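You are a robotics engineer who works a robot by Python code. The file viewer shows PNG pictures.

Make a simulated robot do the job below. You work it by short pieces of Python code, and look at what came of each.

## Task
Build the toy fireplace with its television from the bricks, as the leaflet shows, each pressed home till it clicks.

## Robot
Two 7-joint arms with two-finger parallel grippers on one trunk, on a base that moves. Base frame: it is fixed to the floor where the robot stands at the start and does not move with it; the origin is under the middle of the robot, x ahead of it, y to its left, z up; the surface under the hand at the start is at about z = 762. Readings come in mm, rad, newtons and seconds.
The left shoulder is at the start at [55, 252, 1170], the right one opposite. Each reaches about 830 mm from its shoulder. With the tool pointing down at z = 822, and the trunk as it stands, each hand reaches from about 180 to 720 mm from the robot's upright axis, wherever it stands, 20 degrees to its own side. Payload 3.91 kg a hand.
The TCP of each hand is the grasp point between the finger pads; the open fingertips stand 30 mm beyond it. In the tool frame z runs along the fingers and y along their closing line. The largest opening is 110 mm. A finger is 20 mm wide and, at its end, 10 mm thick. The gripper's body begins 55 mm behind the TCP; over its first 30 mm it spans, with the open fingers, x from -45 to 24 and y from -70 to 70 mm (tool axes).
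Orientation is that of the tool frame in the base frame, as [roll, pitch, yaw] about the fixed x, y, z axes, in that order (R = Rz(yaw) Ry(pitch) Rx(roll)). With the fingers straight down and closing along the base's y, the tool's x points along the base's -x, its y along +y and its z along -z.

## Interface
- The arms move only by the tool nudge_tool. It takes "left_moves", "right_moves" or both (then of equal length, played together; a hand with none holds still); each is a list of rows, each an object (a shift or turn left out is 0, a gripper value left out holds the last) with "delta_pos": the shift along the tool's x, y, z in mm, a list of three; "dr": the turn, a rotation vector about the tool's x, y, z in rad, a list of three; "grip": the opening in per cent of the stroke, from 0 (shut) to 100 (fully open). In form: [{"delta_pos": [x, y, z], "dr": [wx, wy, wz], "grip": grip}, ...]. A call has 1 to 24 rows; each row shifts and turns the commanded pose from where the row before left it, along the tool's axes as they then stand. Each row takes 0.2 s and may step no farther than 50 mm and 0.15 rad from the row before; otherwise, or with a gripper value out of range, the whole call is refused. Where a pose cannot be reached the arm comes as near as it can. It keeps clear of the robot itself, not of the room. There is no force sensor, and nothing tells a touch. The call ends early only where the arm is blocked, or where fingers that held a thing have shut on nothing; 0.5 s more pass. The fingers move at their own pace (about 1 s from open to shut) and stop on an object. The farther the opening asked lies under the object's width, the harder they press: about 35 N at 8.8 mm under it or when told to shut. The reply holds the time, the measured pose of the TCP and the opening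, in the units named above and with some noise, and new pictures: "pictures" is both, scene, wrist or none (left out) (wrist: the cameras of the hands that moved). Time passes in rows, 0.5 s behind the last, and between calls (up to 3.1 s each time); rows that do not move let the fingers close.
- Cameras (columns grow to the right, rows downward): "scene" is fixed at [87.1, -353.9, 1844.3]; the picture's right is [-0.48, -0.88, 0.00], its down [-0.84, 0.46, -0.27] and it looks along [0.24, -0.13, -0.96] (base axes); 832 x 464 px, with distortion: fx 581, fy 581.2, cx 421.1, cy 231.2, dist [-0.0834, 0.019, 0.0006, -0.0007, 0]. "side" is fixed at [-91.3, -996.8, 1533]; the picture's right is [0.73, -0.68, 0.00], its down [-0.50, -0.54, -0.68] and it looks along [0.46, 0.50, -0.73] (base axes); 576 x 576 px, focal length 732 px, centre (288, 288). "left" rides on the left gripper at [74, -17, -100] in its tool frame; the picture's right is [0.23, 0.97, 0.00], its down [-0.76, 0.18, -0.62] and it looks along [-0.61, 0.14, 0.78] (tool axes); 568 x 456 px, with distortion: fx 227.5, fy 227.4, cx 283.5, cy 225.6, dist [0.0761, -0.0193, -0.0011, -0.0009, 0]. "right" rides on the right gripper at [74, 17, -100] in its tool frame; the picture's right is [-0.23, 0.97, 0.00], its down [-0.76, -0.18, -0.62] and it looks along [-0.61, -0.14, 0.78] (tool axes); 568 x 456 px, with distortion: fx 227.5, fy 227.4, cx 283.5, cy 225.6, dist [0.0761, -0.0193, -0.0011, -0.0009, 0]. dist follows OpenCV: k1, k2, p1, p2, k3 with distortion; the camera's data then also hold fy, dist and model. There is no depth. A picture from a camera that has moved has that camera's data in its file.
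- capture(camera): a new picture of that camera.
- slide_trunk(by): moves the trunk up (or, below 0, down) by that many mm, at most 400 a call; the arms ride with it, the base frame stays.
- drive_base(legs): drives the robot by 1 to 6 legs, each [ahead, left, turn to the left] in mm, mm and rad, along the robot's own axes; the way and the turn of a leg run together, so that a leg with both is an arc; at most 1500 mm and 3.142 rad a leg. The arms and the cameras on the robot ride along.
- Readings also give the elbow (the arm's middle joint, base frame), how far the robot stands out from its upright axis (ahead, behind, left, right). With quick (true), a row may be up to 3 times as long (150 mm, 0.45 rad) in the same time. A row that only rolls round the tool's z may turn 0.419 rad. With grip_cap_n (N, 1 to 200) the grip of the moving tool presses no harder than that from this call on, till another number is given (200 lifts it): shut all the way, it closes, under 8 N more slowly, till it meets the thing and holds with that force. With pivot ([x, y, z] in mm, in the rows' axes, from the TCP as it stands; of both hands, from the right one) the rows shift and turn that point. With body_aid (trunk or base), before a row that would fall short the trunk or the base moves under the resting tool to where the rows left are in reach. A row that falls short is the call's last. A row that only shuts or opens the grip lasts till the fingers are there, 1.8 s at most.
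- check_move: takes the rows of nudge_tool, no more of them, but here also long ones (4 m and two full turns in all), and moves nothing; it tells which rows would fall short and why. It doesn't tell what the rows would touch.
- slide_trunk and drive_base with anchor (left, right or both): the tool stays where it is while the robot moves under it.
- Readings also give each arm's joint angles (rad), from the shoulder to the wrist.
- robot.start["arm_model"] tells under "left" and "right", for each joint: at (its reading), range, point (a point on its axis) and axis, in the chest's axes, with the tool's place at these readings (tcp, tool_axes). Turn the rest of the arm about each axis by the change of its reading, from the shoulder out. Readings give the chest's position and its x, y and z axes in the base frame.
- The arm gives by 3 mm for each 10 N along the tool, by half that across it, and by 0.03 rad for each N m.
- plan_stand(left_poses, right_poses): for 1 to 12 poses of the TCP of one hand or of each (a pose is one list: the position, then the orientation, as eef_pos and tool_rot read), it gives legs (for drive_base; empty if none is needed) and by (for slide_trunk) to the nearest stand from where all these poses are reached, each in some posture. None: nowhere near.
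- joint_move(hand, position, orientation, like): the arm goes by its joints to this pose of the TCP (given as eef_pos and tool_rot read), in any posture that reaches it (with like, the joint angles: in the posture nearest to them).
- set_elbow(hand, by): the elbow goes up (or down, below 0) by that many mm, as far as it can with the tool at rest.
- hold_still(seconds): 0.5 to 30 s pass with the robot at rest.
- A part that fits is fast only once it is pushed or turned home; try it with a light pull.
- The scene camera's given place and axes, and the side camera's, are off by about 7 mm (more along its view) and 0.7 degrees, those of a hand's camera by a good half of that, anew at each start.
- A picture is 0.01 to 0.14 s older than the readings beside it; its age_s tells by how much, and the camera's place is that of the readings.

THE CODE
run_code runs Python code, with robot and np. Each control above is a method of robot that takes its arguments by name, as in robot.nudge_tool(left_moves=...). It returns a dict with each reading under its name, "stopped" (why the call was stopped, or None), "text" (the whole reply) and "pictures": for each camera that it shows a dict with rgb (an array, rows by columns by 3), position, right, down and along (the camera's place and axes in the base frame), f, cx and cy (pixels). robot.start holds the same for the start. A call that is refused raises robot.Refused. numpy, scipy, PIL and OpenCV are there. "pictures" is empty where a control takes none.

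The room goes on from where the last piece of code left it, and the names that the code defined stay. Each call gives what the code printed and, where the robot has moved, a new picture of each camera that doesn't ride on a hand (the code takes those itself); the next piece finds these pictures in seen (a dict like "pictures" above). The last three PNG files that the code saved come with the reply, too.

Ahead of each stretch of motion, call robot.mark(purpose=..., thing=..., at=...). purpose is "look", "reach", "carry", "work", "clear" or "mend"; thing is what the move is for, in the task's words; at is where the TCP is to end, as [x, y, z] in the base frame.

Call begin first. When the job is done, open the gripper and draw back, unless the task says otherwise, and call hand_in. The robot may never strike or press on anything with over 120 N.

Request:
begin()

```text
The code runs in /workdir/runs/start0.
time_s: 0.0
left_eef_pos: [296.9, -34.9, 1117.2]
left_tool_rot: [-3.14, -0.001, -3.139]
left_gripper_width: 110.2
left_joint angles: [2.438, 0.141, -1.525, 1.991, -1.112, 1.485, -1.299]
left_elbow: [354.0, 268.7, 1319.1]
right_eef_pos: [344.5, -395.0, 1116.3]
right_tool_rot: [-3.141, 0.001, -3.141]
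right_gripper_width: 110.1
right_joint angles: [0.422, 1.969, 0.227, 2.178, 2.03, -1.531, 0.642]
right_elbow: [81.0, -555.6, 1303.4]
trunk travel left (down, up): [-430.0, 84.0]
robot x, y, heading: [-0.2, 1.1, 0.002]
stands out: [427.0, 280.0, 331.0, 636.0]
chest position: [37.0, 0.3, 1177.4]
chest axes: [[0.9176, 0.0, -0.3974], [0.0, 1.0, 0.0], [0.3974, 0.0, 0.9176]]
at 0 s; pictures: scene, side
```

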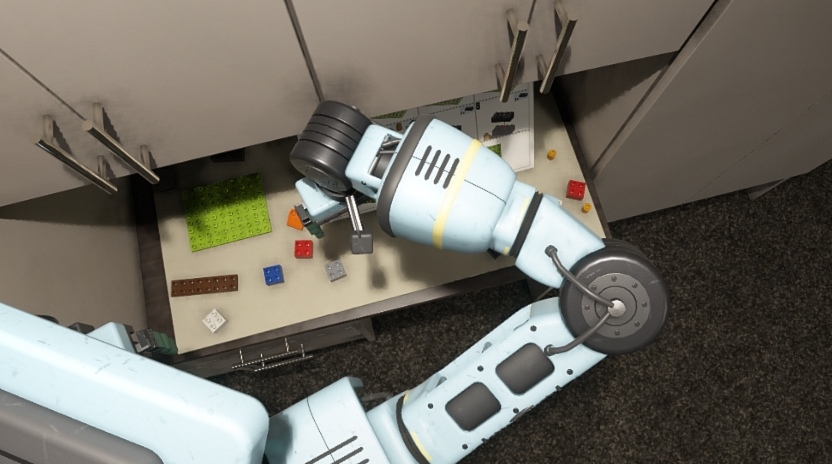

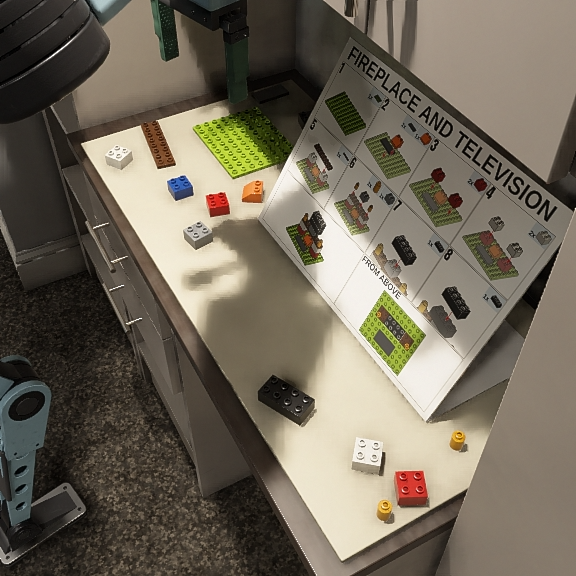

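```python
from PIL import Image
import cv2, json
print(robot.start.keys())
print(robot.start['arm_model'])
P={}
for c in ['scene','side','left','right']:
    r=robot.capture(camera=c)
    P[c]=r['pictures'][c]
    print(c,{k:v for k,v in P[c].items() if k!='rgb'})
def save(img,name,s=1,crop=None):
    if crop: img=img[crop[1]:crop[3],crop[0]:crop[2]]
    im=Image.fromarray(np.ascontiguousarray(img))
    if s!=1: im=im.resize((int(im.width*s),int(im.height*s)),Image.LANCZOS)
    im.save(name)
save(P['left']['rgb'],'l.png',2)
save(P['right']['rgb'],'r.png',2)
save(P['side']['rgb'],'s.png',3.5,(250,30,576,430))
```

```text
dict_keys(['stopped', 'text', 'time_s', 'left_eef_pos', 'left_tool_rot', 'left_gripper_width', 'left_joint angles', 'left_elbow', 'right_eef_pos', 'right_tool_rot', 'right_gripper_width', 'right_joint angles', 'right_elbow', 'trunk travel left (down, up)', 'robot x, y, heading', 'stands out', 'chest position', 'chest axes', 'pictures', 'arm_model'])
{'left': {'at': [2.43892, 0.14224, -1.52524, 1.99229, -1.1109, 1.4851, -1.29922], 'range': [[-1.15192, 2.96706], [-0.40143, 2.56563], [-2.56563, 2.56563], [0.03491, 2.51327], [-2.86234, 2.86234], [-2.00713, 2.00713], [-3.00197, 3.00197]], 'point': [[20.0, 182.0, 0.0], [20.0, 252.0, 0.0], [83.9, 266.2, 75.4], [234.6, 269.5, 255.5], [232.2, 166.9, 259.9], [188.3, -33.8, 221.5], [210.2, -33.8, 171.0]], 'axis': [[0.0, -1.0, 0.0], [-0.7631, 0.0, 0.6462], [-0.6397, -0.1418, -0.7554], [0.7665, -0.0451, -0.6406], [0.21, 0.9603, 0.1836], [0.8841, -0.2667, 0.3838], [-0.398, 0.0008, 0.9174]], 'slides': [False, False, False, False, False, False, False], 'tcp': [263.9, -33.9, 47.2], 'tool_axes': [[-0.9174, -0.0017, -0.398], [-0.0012, 1.0, -0.0014], [0.398, -0.0008, -0.9174]]}, 'right': {'at': [0.42202, 1.96821, 0.22689, 2.17869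, 2.02999, -1.53013, 0.64211], 'range': [[-1.15192, 2.96706], [-0.40143, 2.56563], [-2.56563, 2.56563], [0.03491, 2.51327], [-2.86234, 2.86234], [-2.00713, 2.00713], [-3.00197, 3.00197]], 'point': [[20.0, -182.0, 0.0], [20.0, -252.0, 0.0], [4.2, -344.1, 35.2], [-8.6, -556.3, 135.1], [75.0, -518.7, 181.6], [231.8, -393.7, 240.3], [253.7, -393.7, 189.9]], 'axis': [[0.0, -1.0, 0.0], [-0.9122, 0.0, -0.4097], [-0.1585, -0.9221, 0.353], [-0.5733, 0.3771, 0.7275], [0.7504, 0.5982, 0.2813], [0.5491, -0.801, 0.2385], [0.3982, -0.0002, -0.9173]], 'slides': [False, False, False, False, False, False, False], 'tcp': [307.4, -393.8, 66.0], 'tool_axes': [[-0.9173, 0.0003, -0.3982], [0.0003, 1.0, -0.0001], [0.3982, -0.0002, -0.9173]]}}
scene {'position': array([  87.1, -353.9, 1844.3]), 'right': array([-0.479 , -0.8778,  0.    ]), 'down': array([-0.8442,  0.4607, -0.274 ]), 'along': array([ 0.2405, -0.1312, -0.9617]), 'f': 581.0, 'cx': 421.1, 'cy': 231.2, 'fy': 581.2, 'dist': array([-0.0834,  0.019 ,  0.0006, -0.0007,  0.    ]), 'model': 'radial', 'age_s': 0.085}
side {'position': array([ -91.3, -996.8, 1533. ]), 'right': array([ 0.7319, -0.6814,  0.    ]), 'down': array([-0.4988, -0.5357, -0.6813]), 'along': array([ 0.4643,  0.4987, -0.732 ]), 'f': 731.7, 'cx': 288.0, 'cy': 288.0, 'age_s': 0.088}
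left {'position': array([ 222.4,  -50.2, 1215.9]), 'right': array([-2.296e-01,  9.733e-01, -8.000e-04]), 'down': array([0.7605, 0.1798, 0.6239]), 'along': array([ 0.6075,  0.1427, -0.7815]), 'f': 227.5, 'cx': 283.5, 'cy': 225.6, 'fy': 227.4, 'dist': array([ 0.0761, -0.0193, -0.0011, -0.0009,  0.    ]), 'model': 'radial', 'age_s': 0.089}
right {'position': array([ 270.4, -377.5, 1217.3]), 'right': array([ 0.2255,  0.9743, -0.0011]), 'down': array([ 0.7615, -0.1756,  0.6239]), 'along': array([ 0.6076, -0.1415, -0.7815]), 'f': 227.5, 'cx': 283.5, 'cy': 225.6, 'fy': 227.4, 'dist': array([ 0.0761, -0.0193, -0.0011, -0.0009,  0.    ]), 'model': 'radial', 'age_s': 0.108}
at 0 s; pictures: l.png, r.png, s.png
```

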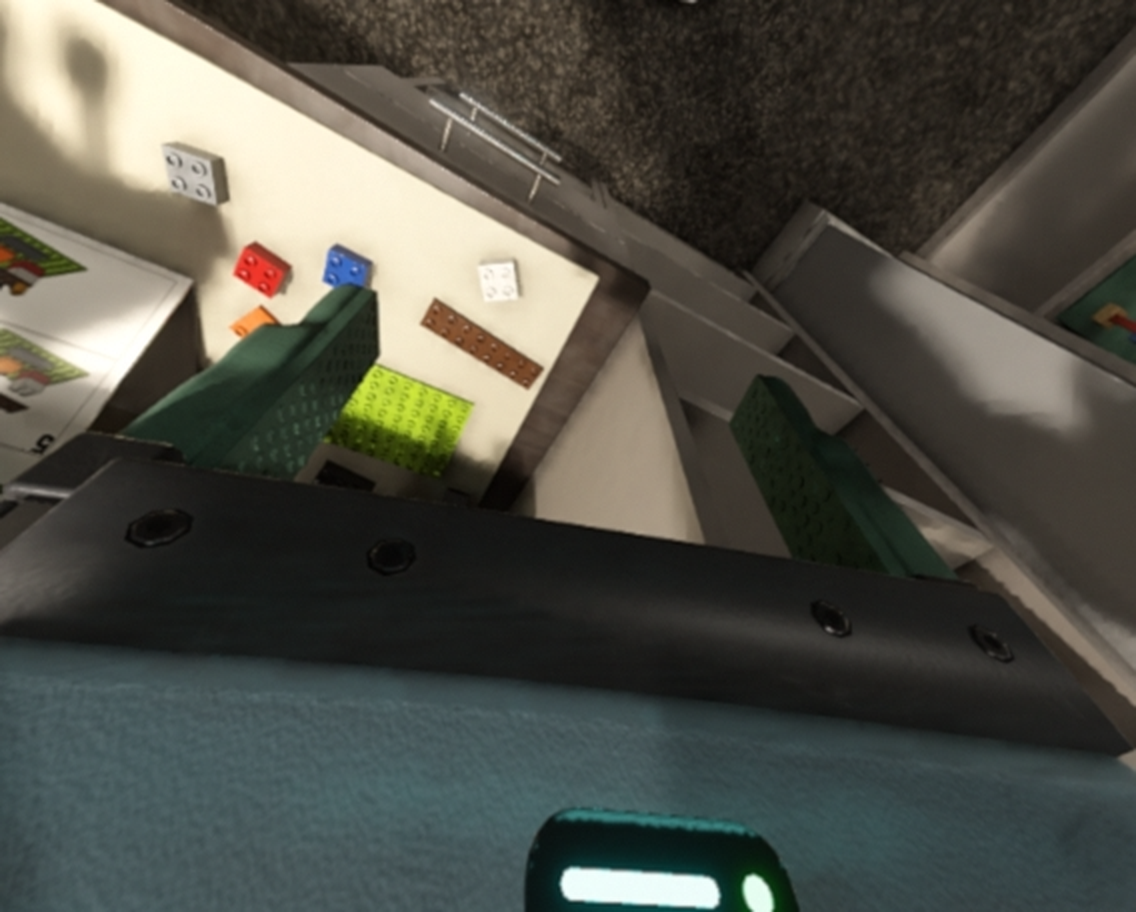

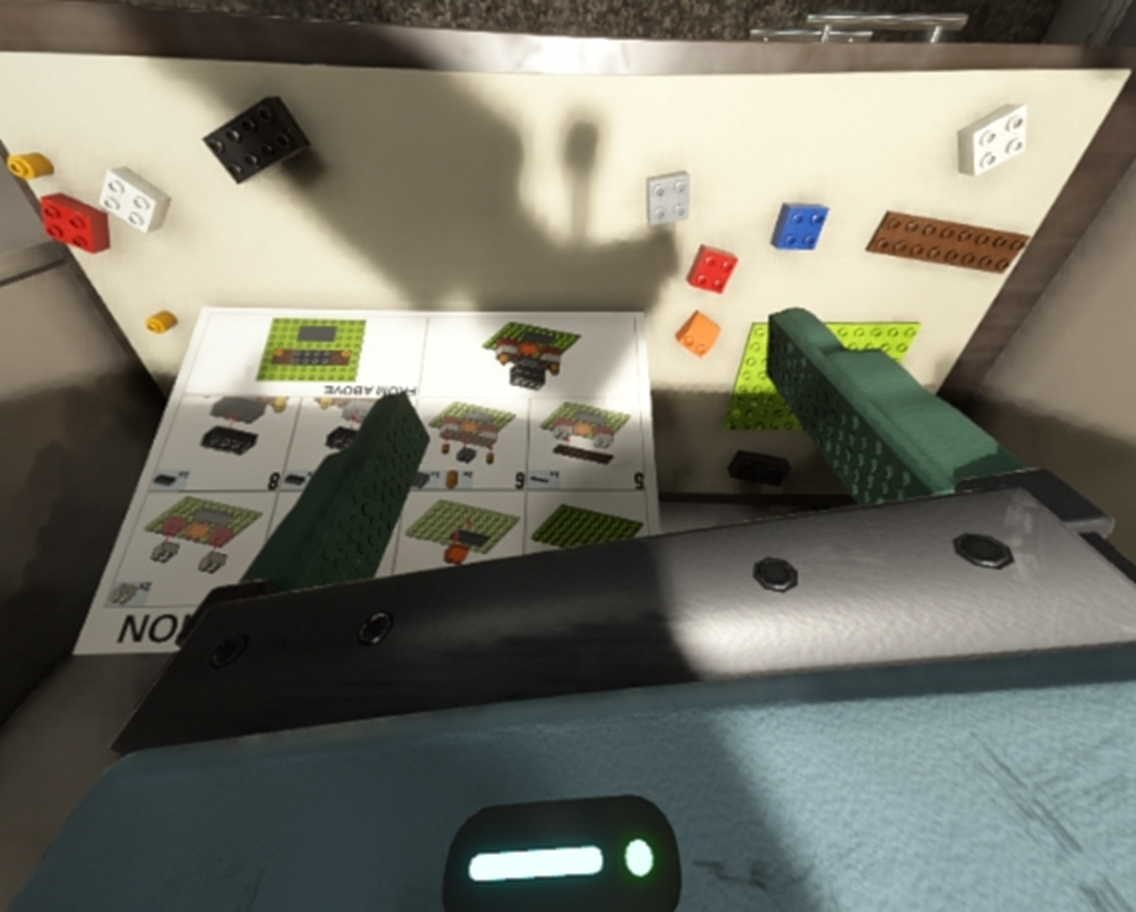

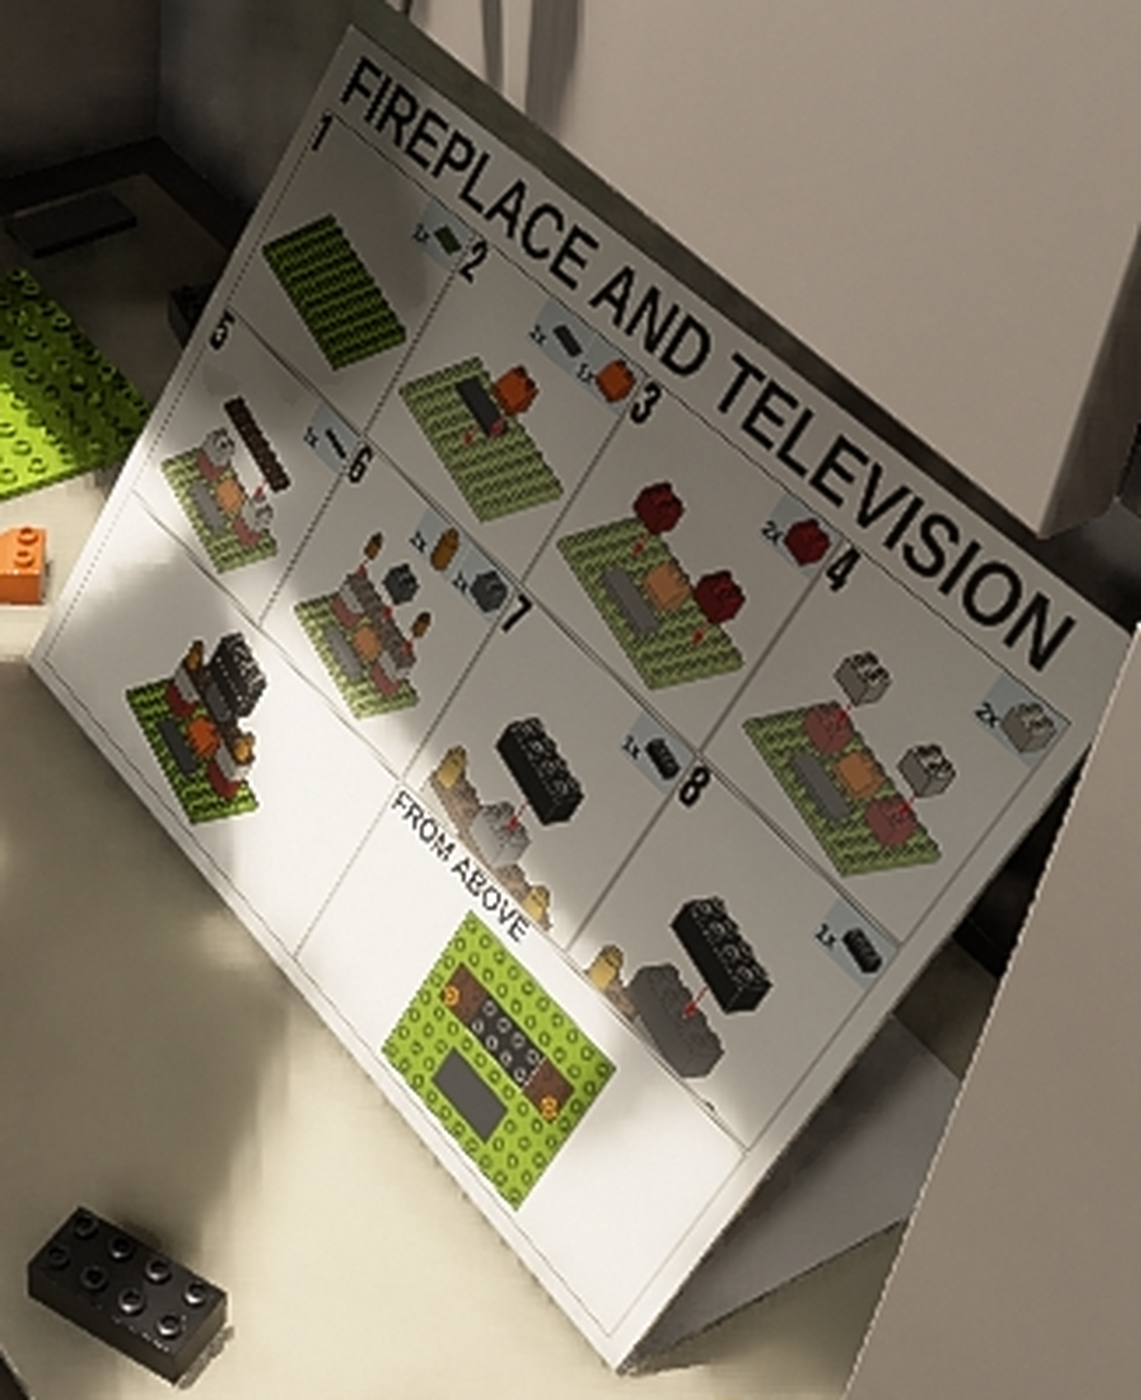

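```python
from scipy.spatial.transform import Rotation as Rot
def avg(c,n=8):
    ims=[]
    for i in range(n):
        p=robot.capture(camera=c)['pictures'][c]
        ims.append(p)
    q=dict(p); q['rgb']=np.clip(np.mean([i['rgb'].astype(float) for i in ims],0)+.5,0,255).astype(np.uint8)
    for k in ['position','right','down','along']:
        q[k]=np.mean([i[k] for i in ims],0)
    return q
def KD(p):
    K=np.array([[p['f'],0,p['cx']],[0,p.get('fy',p['f']),p['cy']],[0,0,1.]])
    return K,np.array(p.get('dist',np.zeros(5)),float)
def RC(p):
    R=np.array([p['right'],p['down'],p['along']],float)
    u,s,v=np.linalg.svd(R); return u@v
def proj(p,X):
    X=np.atleast_2d(np.array(X,float)); K,D=KD(p)
    Xc=(X-p['position'])@RC(p).T
    x=Xc[:,0]/Xc[:,2]; y=Xc[:,1]/Xc[:,2]; r2=x*x+y*y
    k1,k2,p1,p2,k3=D
    rad=1+k1*r2+k2*r2*r2+k3*r2**3
    xd=x*rad+2*p1*x*y+p2*(r2+2*x*x); yd=y*rad+p1*(r2+2*y*y)+2*p2*x*y
    uv=np.stack([K[0,0]*xd+K[0,2],K[1,1]*yd+K[1,2]],1)
    uv[(Xc[:,2]<=0)|(r2>3.5)]=-1e4
    return uv
def ray(p,uv):
    K,D=KD(p); uv=np.atleast_2d(np.array(uv,float))
    n=cv2.undistortPointsIter(uv.reshape(-1,1,2),K,D,None,None,(3,100,1e-9)).reshape(-1,2)
    d=np.c_[n,np.ones(len(n))]@RC(p)
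    return d/np.linalg.norm(d,axis=1)[:,None]
def onz(p,uv,z):
    d=ray(p,uv); t=(z-p['position'][2])/d[:,2]
    return p['position']+d*t[:,None]
def tri(obs):
    A=np.zeros((3,3));b=np.zeros(3)
    for p,uv in obs:
        d=ray(p,uv)[0];M=np.eye(3)-np.outer(d,d);A+=M;b+=M@p['position']
    X=np.linalg.solve(A,b)
    return X,[float(np.linalg.norm(np.cross(X-p['position'],ray(p,uv)[0]))) for p,uv in obs]
def plane_img(p,O,U,V,w,h,res,gamma=1):
    # pixel (i,j) -> O+U*j*res+V*i*res
    jj,ii=np.meshgrid(np.arange(int(w/res)),np.arange(int(h/res)))
    X=np.array(O)+np.array(U)*jj.reshape(-1,1)*res+np.array(V)*ii.reshape(-1,1)*res
    uv=proj(p,X).astype(np.float32)
    im=cv2.remap(p['rgb'],uv[:,0].reshape(jj.shape),uv[:,1].reshape(jj.shape),cv2.INTER_CUBIC)
    return gam(im,gamma)
def gam(im,g): return (255*(im/255.)**g).astype(np.uint8) if g!=1 else im
A0={c:avg(c,10) for c in ['scene','side','left','right']}
src=np.float32([[350.5,37.5],[586,215],[427.5,422],[258.5,218]])
dst=np.float32([[0,0],[1500,0],[1500,1060],[0,1060]])
H=cv2.getPerspectiveTransform(src,dst)
L=cv2.warpPerspective(A0['side']['rgb'],H,(1500,1060),flags=cv2.INTER_CUBIC)
save(gam(L,.7),'leaf.png')
save(gam(A0['scene']['rgb'],.8),'sc.png',3,(130,60,630,380))
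save(gam(A0['right']['rgb'],.7)[::-1,::-1],'r.png',4,(200,130,540,320))
```

```text
at 0 s; pictures: leaf.png, sc.png, r.png
```

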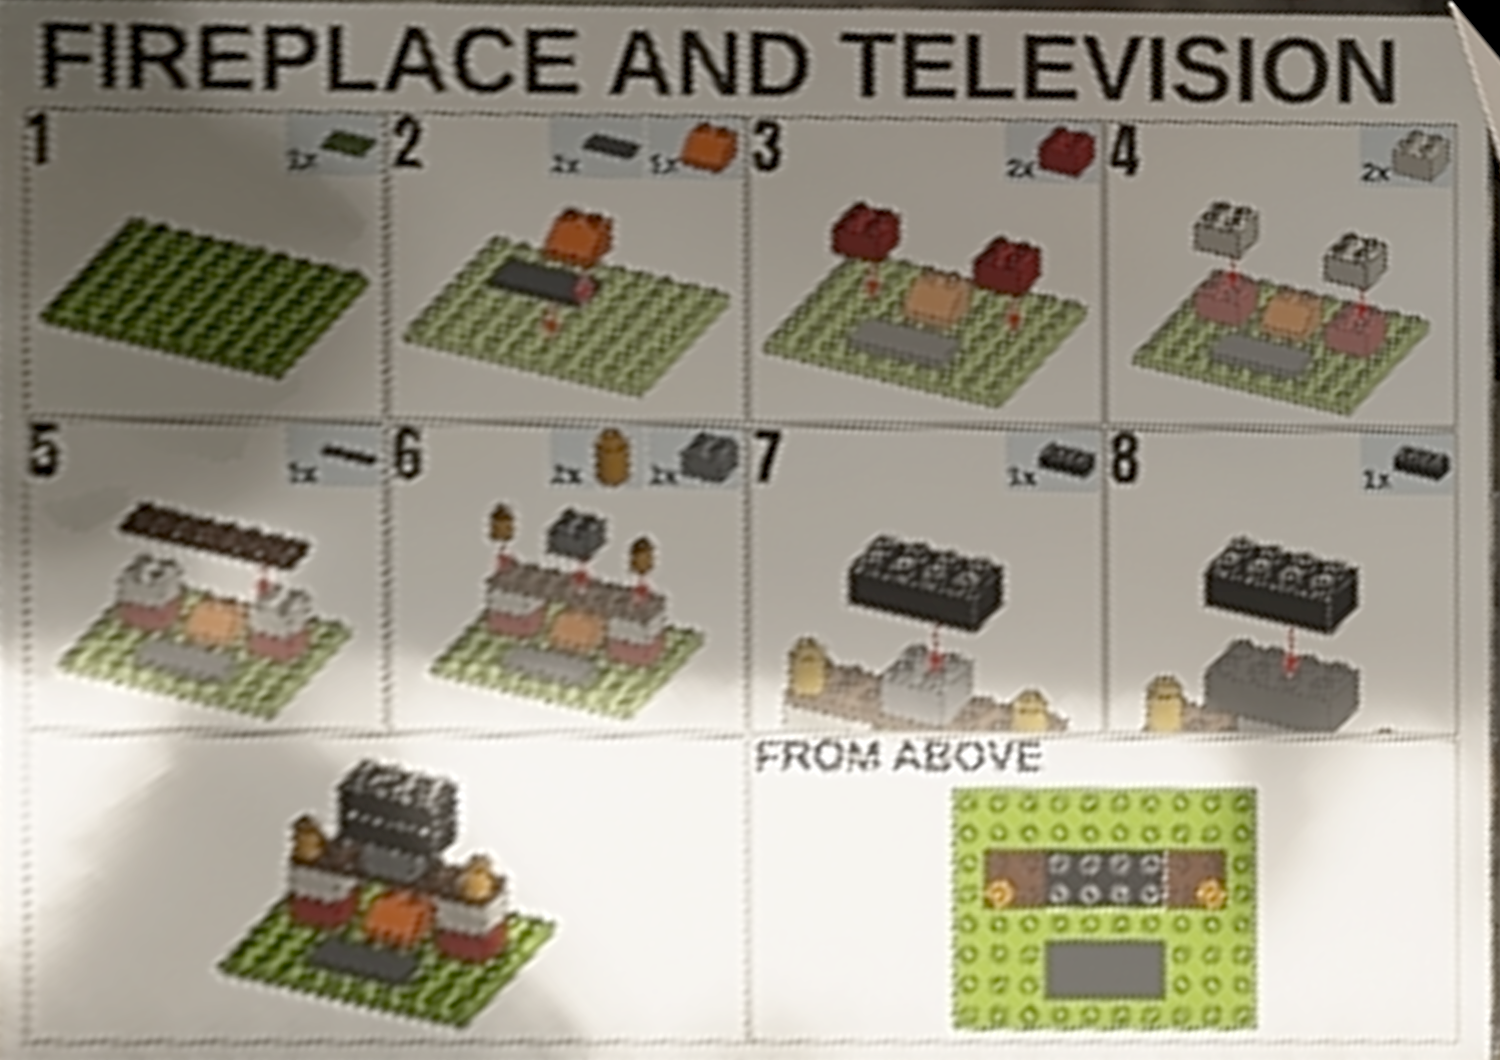

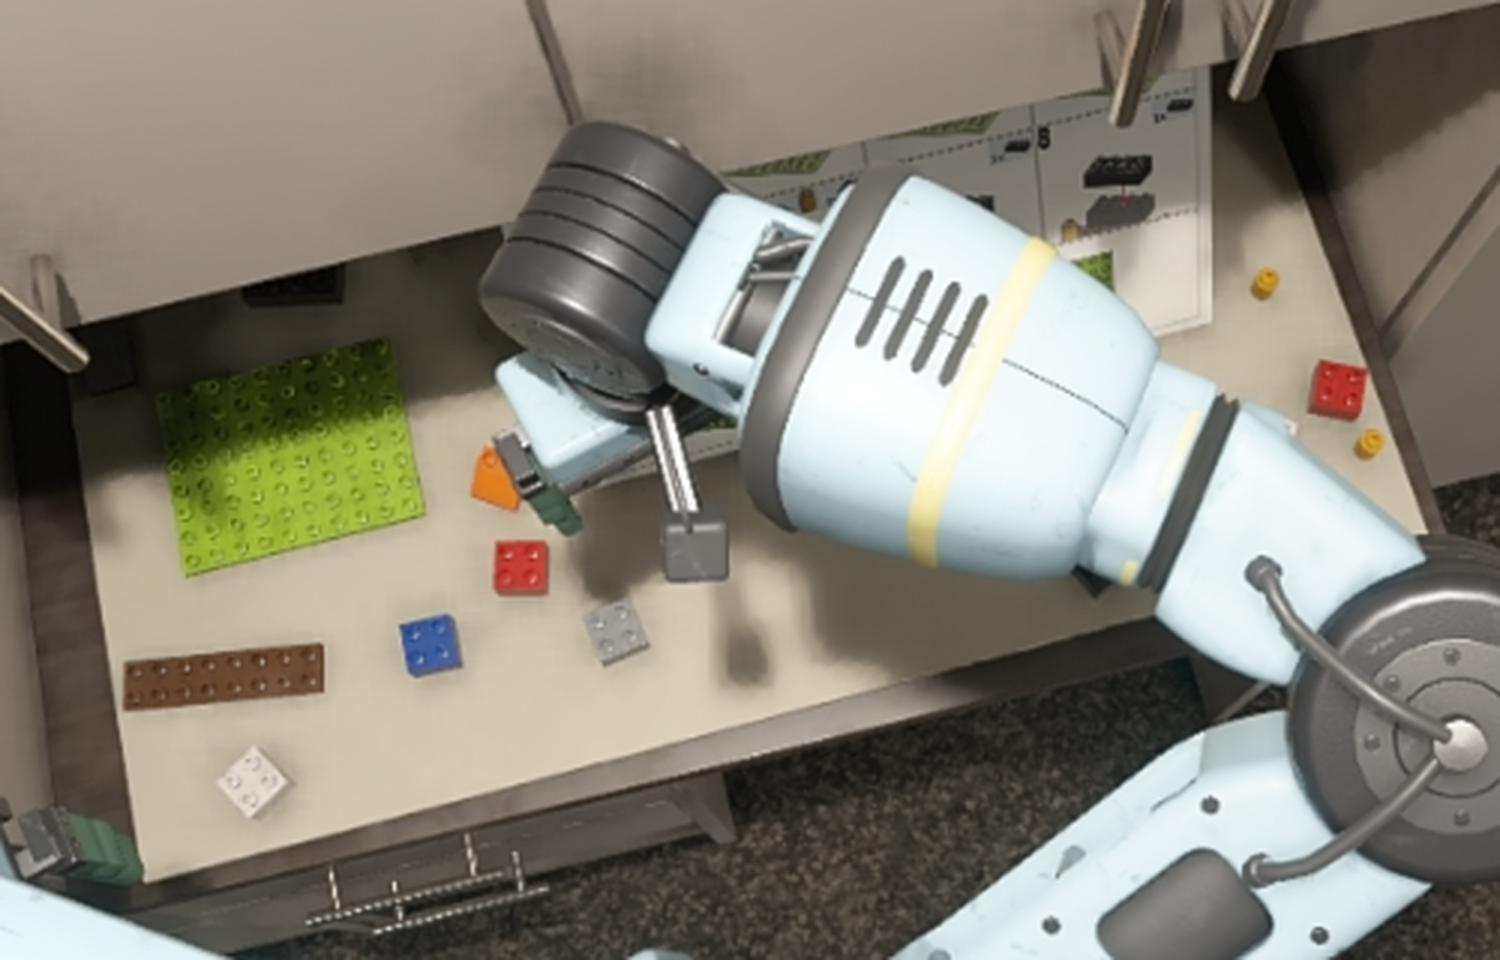

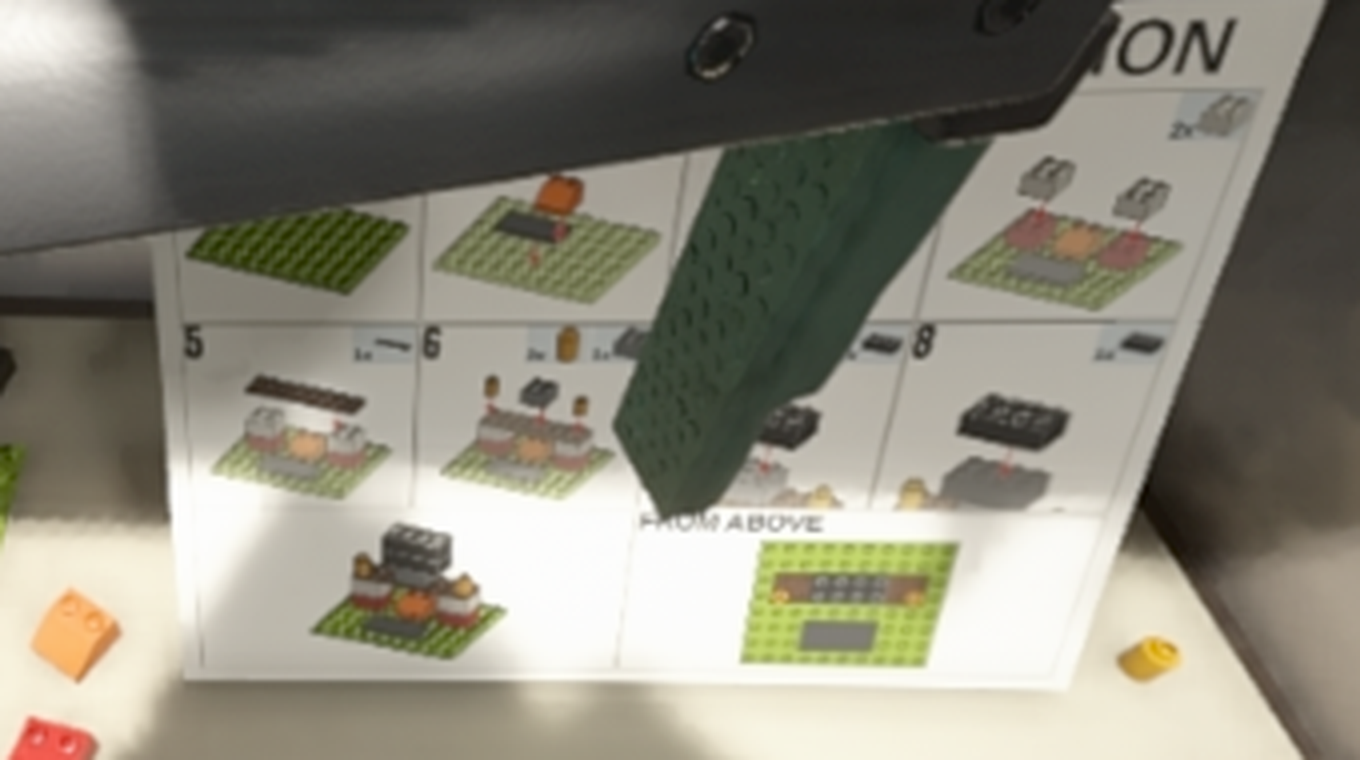

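```python
def ortho(p,x0,x1,y0,y1,z,res,g=1,grid=50):
    # up = +x, left = +y
    im=plane_img(p,[x1,y1,z],[0,-1,0],[-1,0,0],y1-y0,x1-x0,res,g).copy()
    if grid:
        for x in np.arange(np.ceil(x0/grid)*grid,x1,grid):
            i=int(round((x1-x)/res)); cv2.line(im,(0,i),(12,i),(0,255,255),1); cv2.putText(im,str(int(x)),(14,i+4),0,.4,(0,255,255),1)
            for y in np.arange(np.ceil(y0/grid)*grid,y1,grid):
                j=int(round((y1-y)/res)); cv2.drawMarker(im,(j,i),(0,255,255),0,5)
        for y in np.arange(np.ceil(y0/grid)*grid,y1,grid):
            j=int(round((y1-y)/res)); cv2.putText(im,str(int(y)),(j-14,12),0,.4,(0,255,255),1)
    return im
for c in ['scene','side','right']:
    save(ortho(A0[c],50,750,-850,50,762,.7,.65),c+'_o.png')
```

```text
at 0 s; pictures: scene_o.png, side_o.png, right_o.png
```

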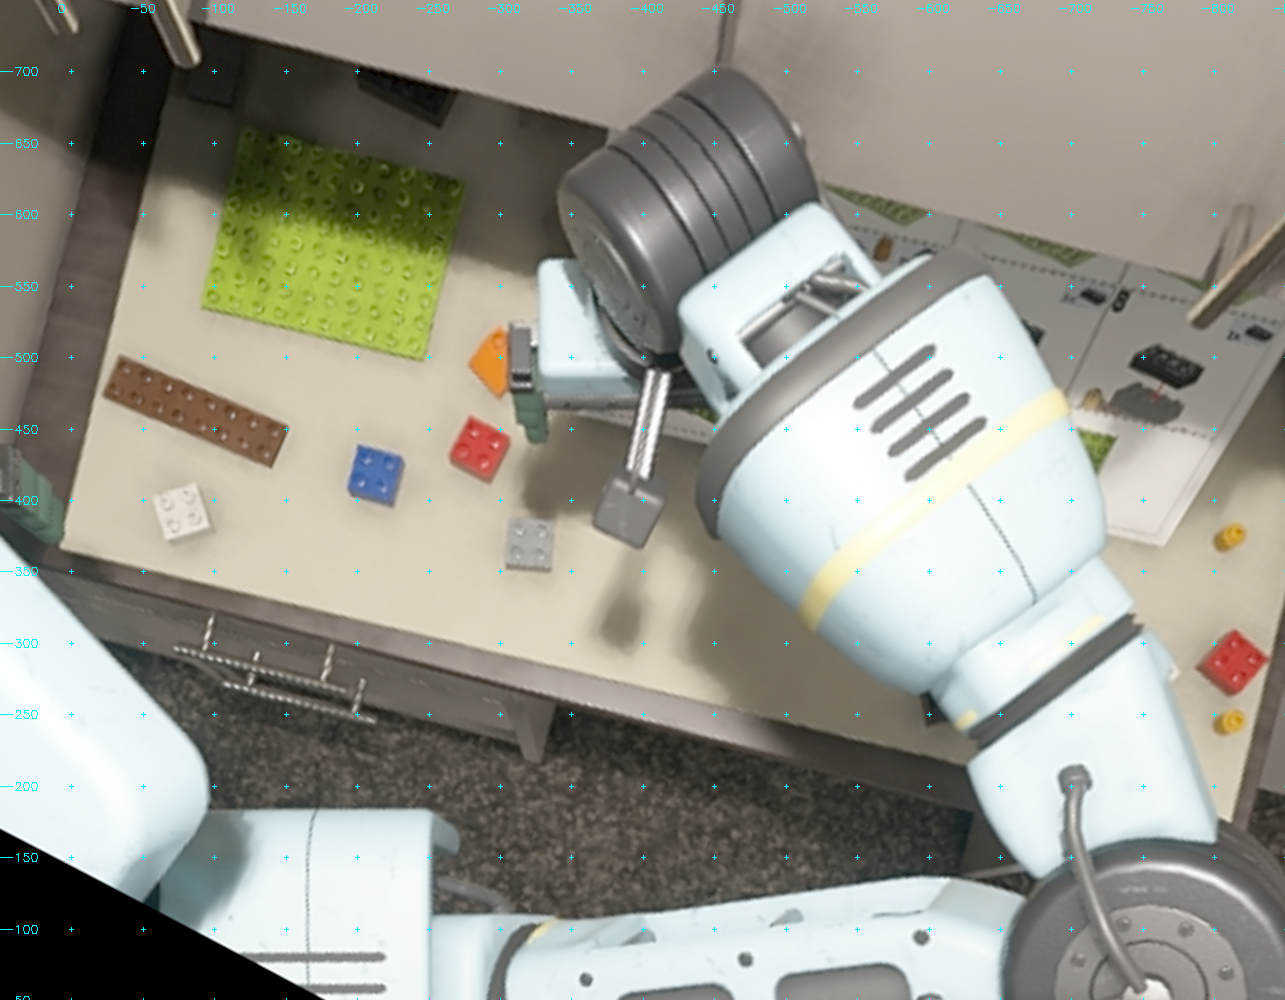

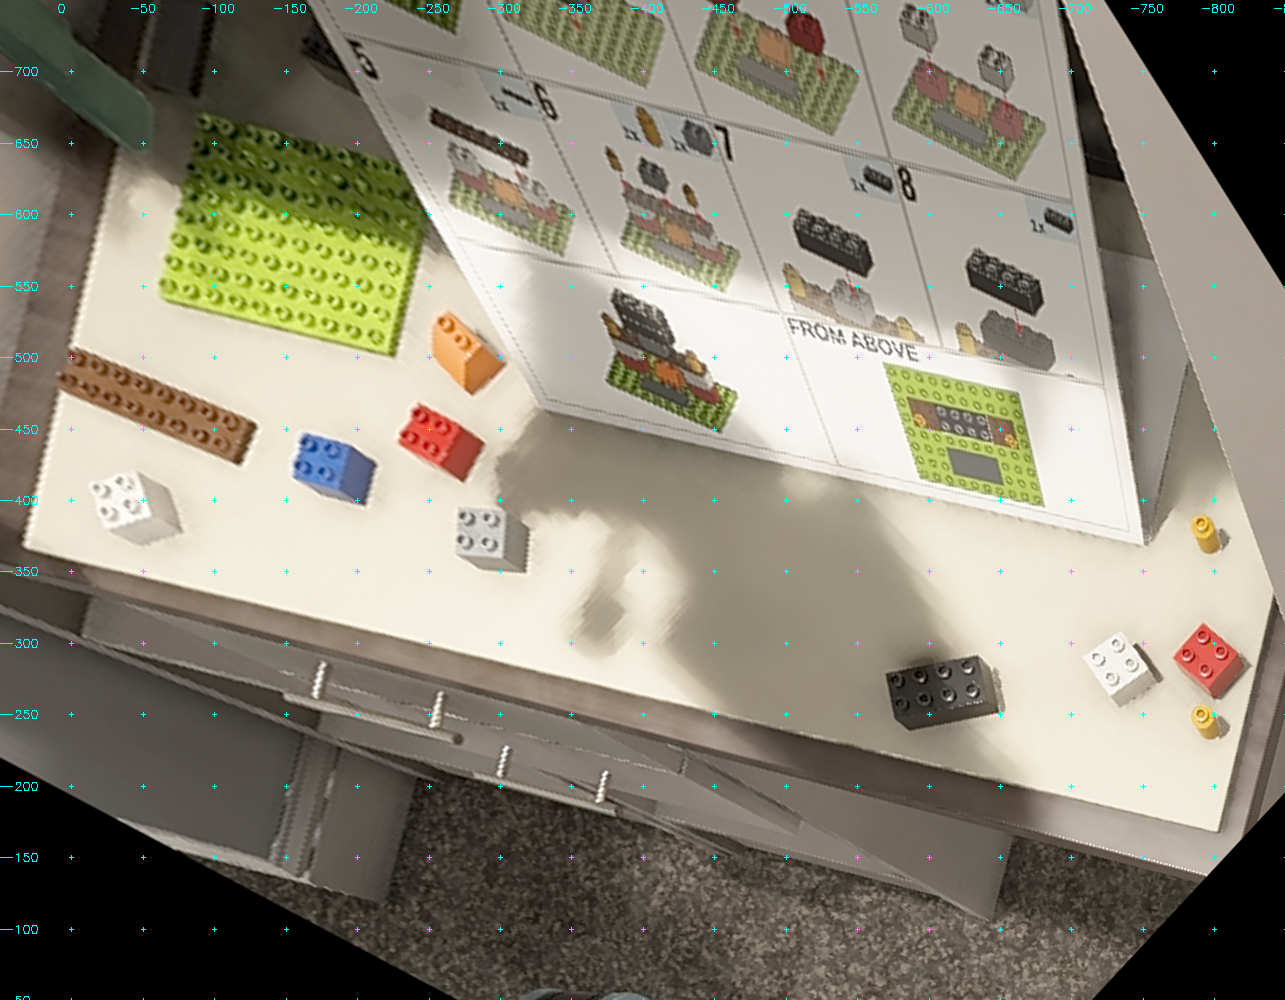

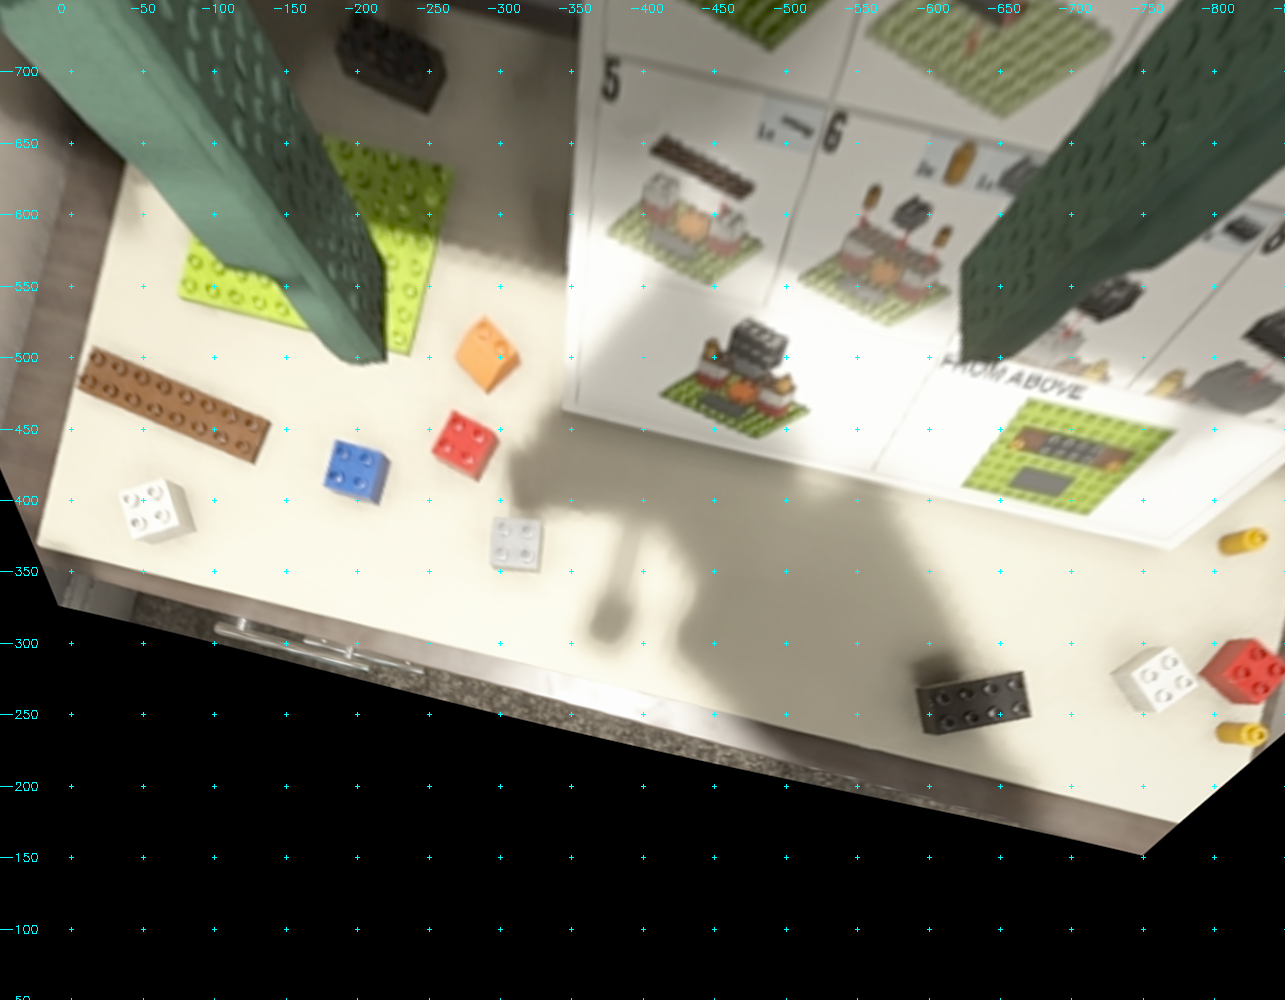

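```python
save(gam(A0['scene']['rgb'],.6),'sc.png',2)
save(gam(A0['side']['rgb'],.6),'sd.png',2.5)
save(gam(A0['left']['rgb'],.6),'l.png',2.5,(0,0,568,330))
```

```text
at 0 s; pictures: sc.png, sd.png, l.png
```

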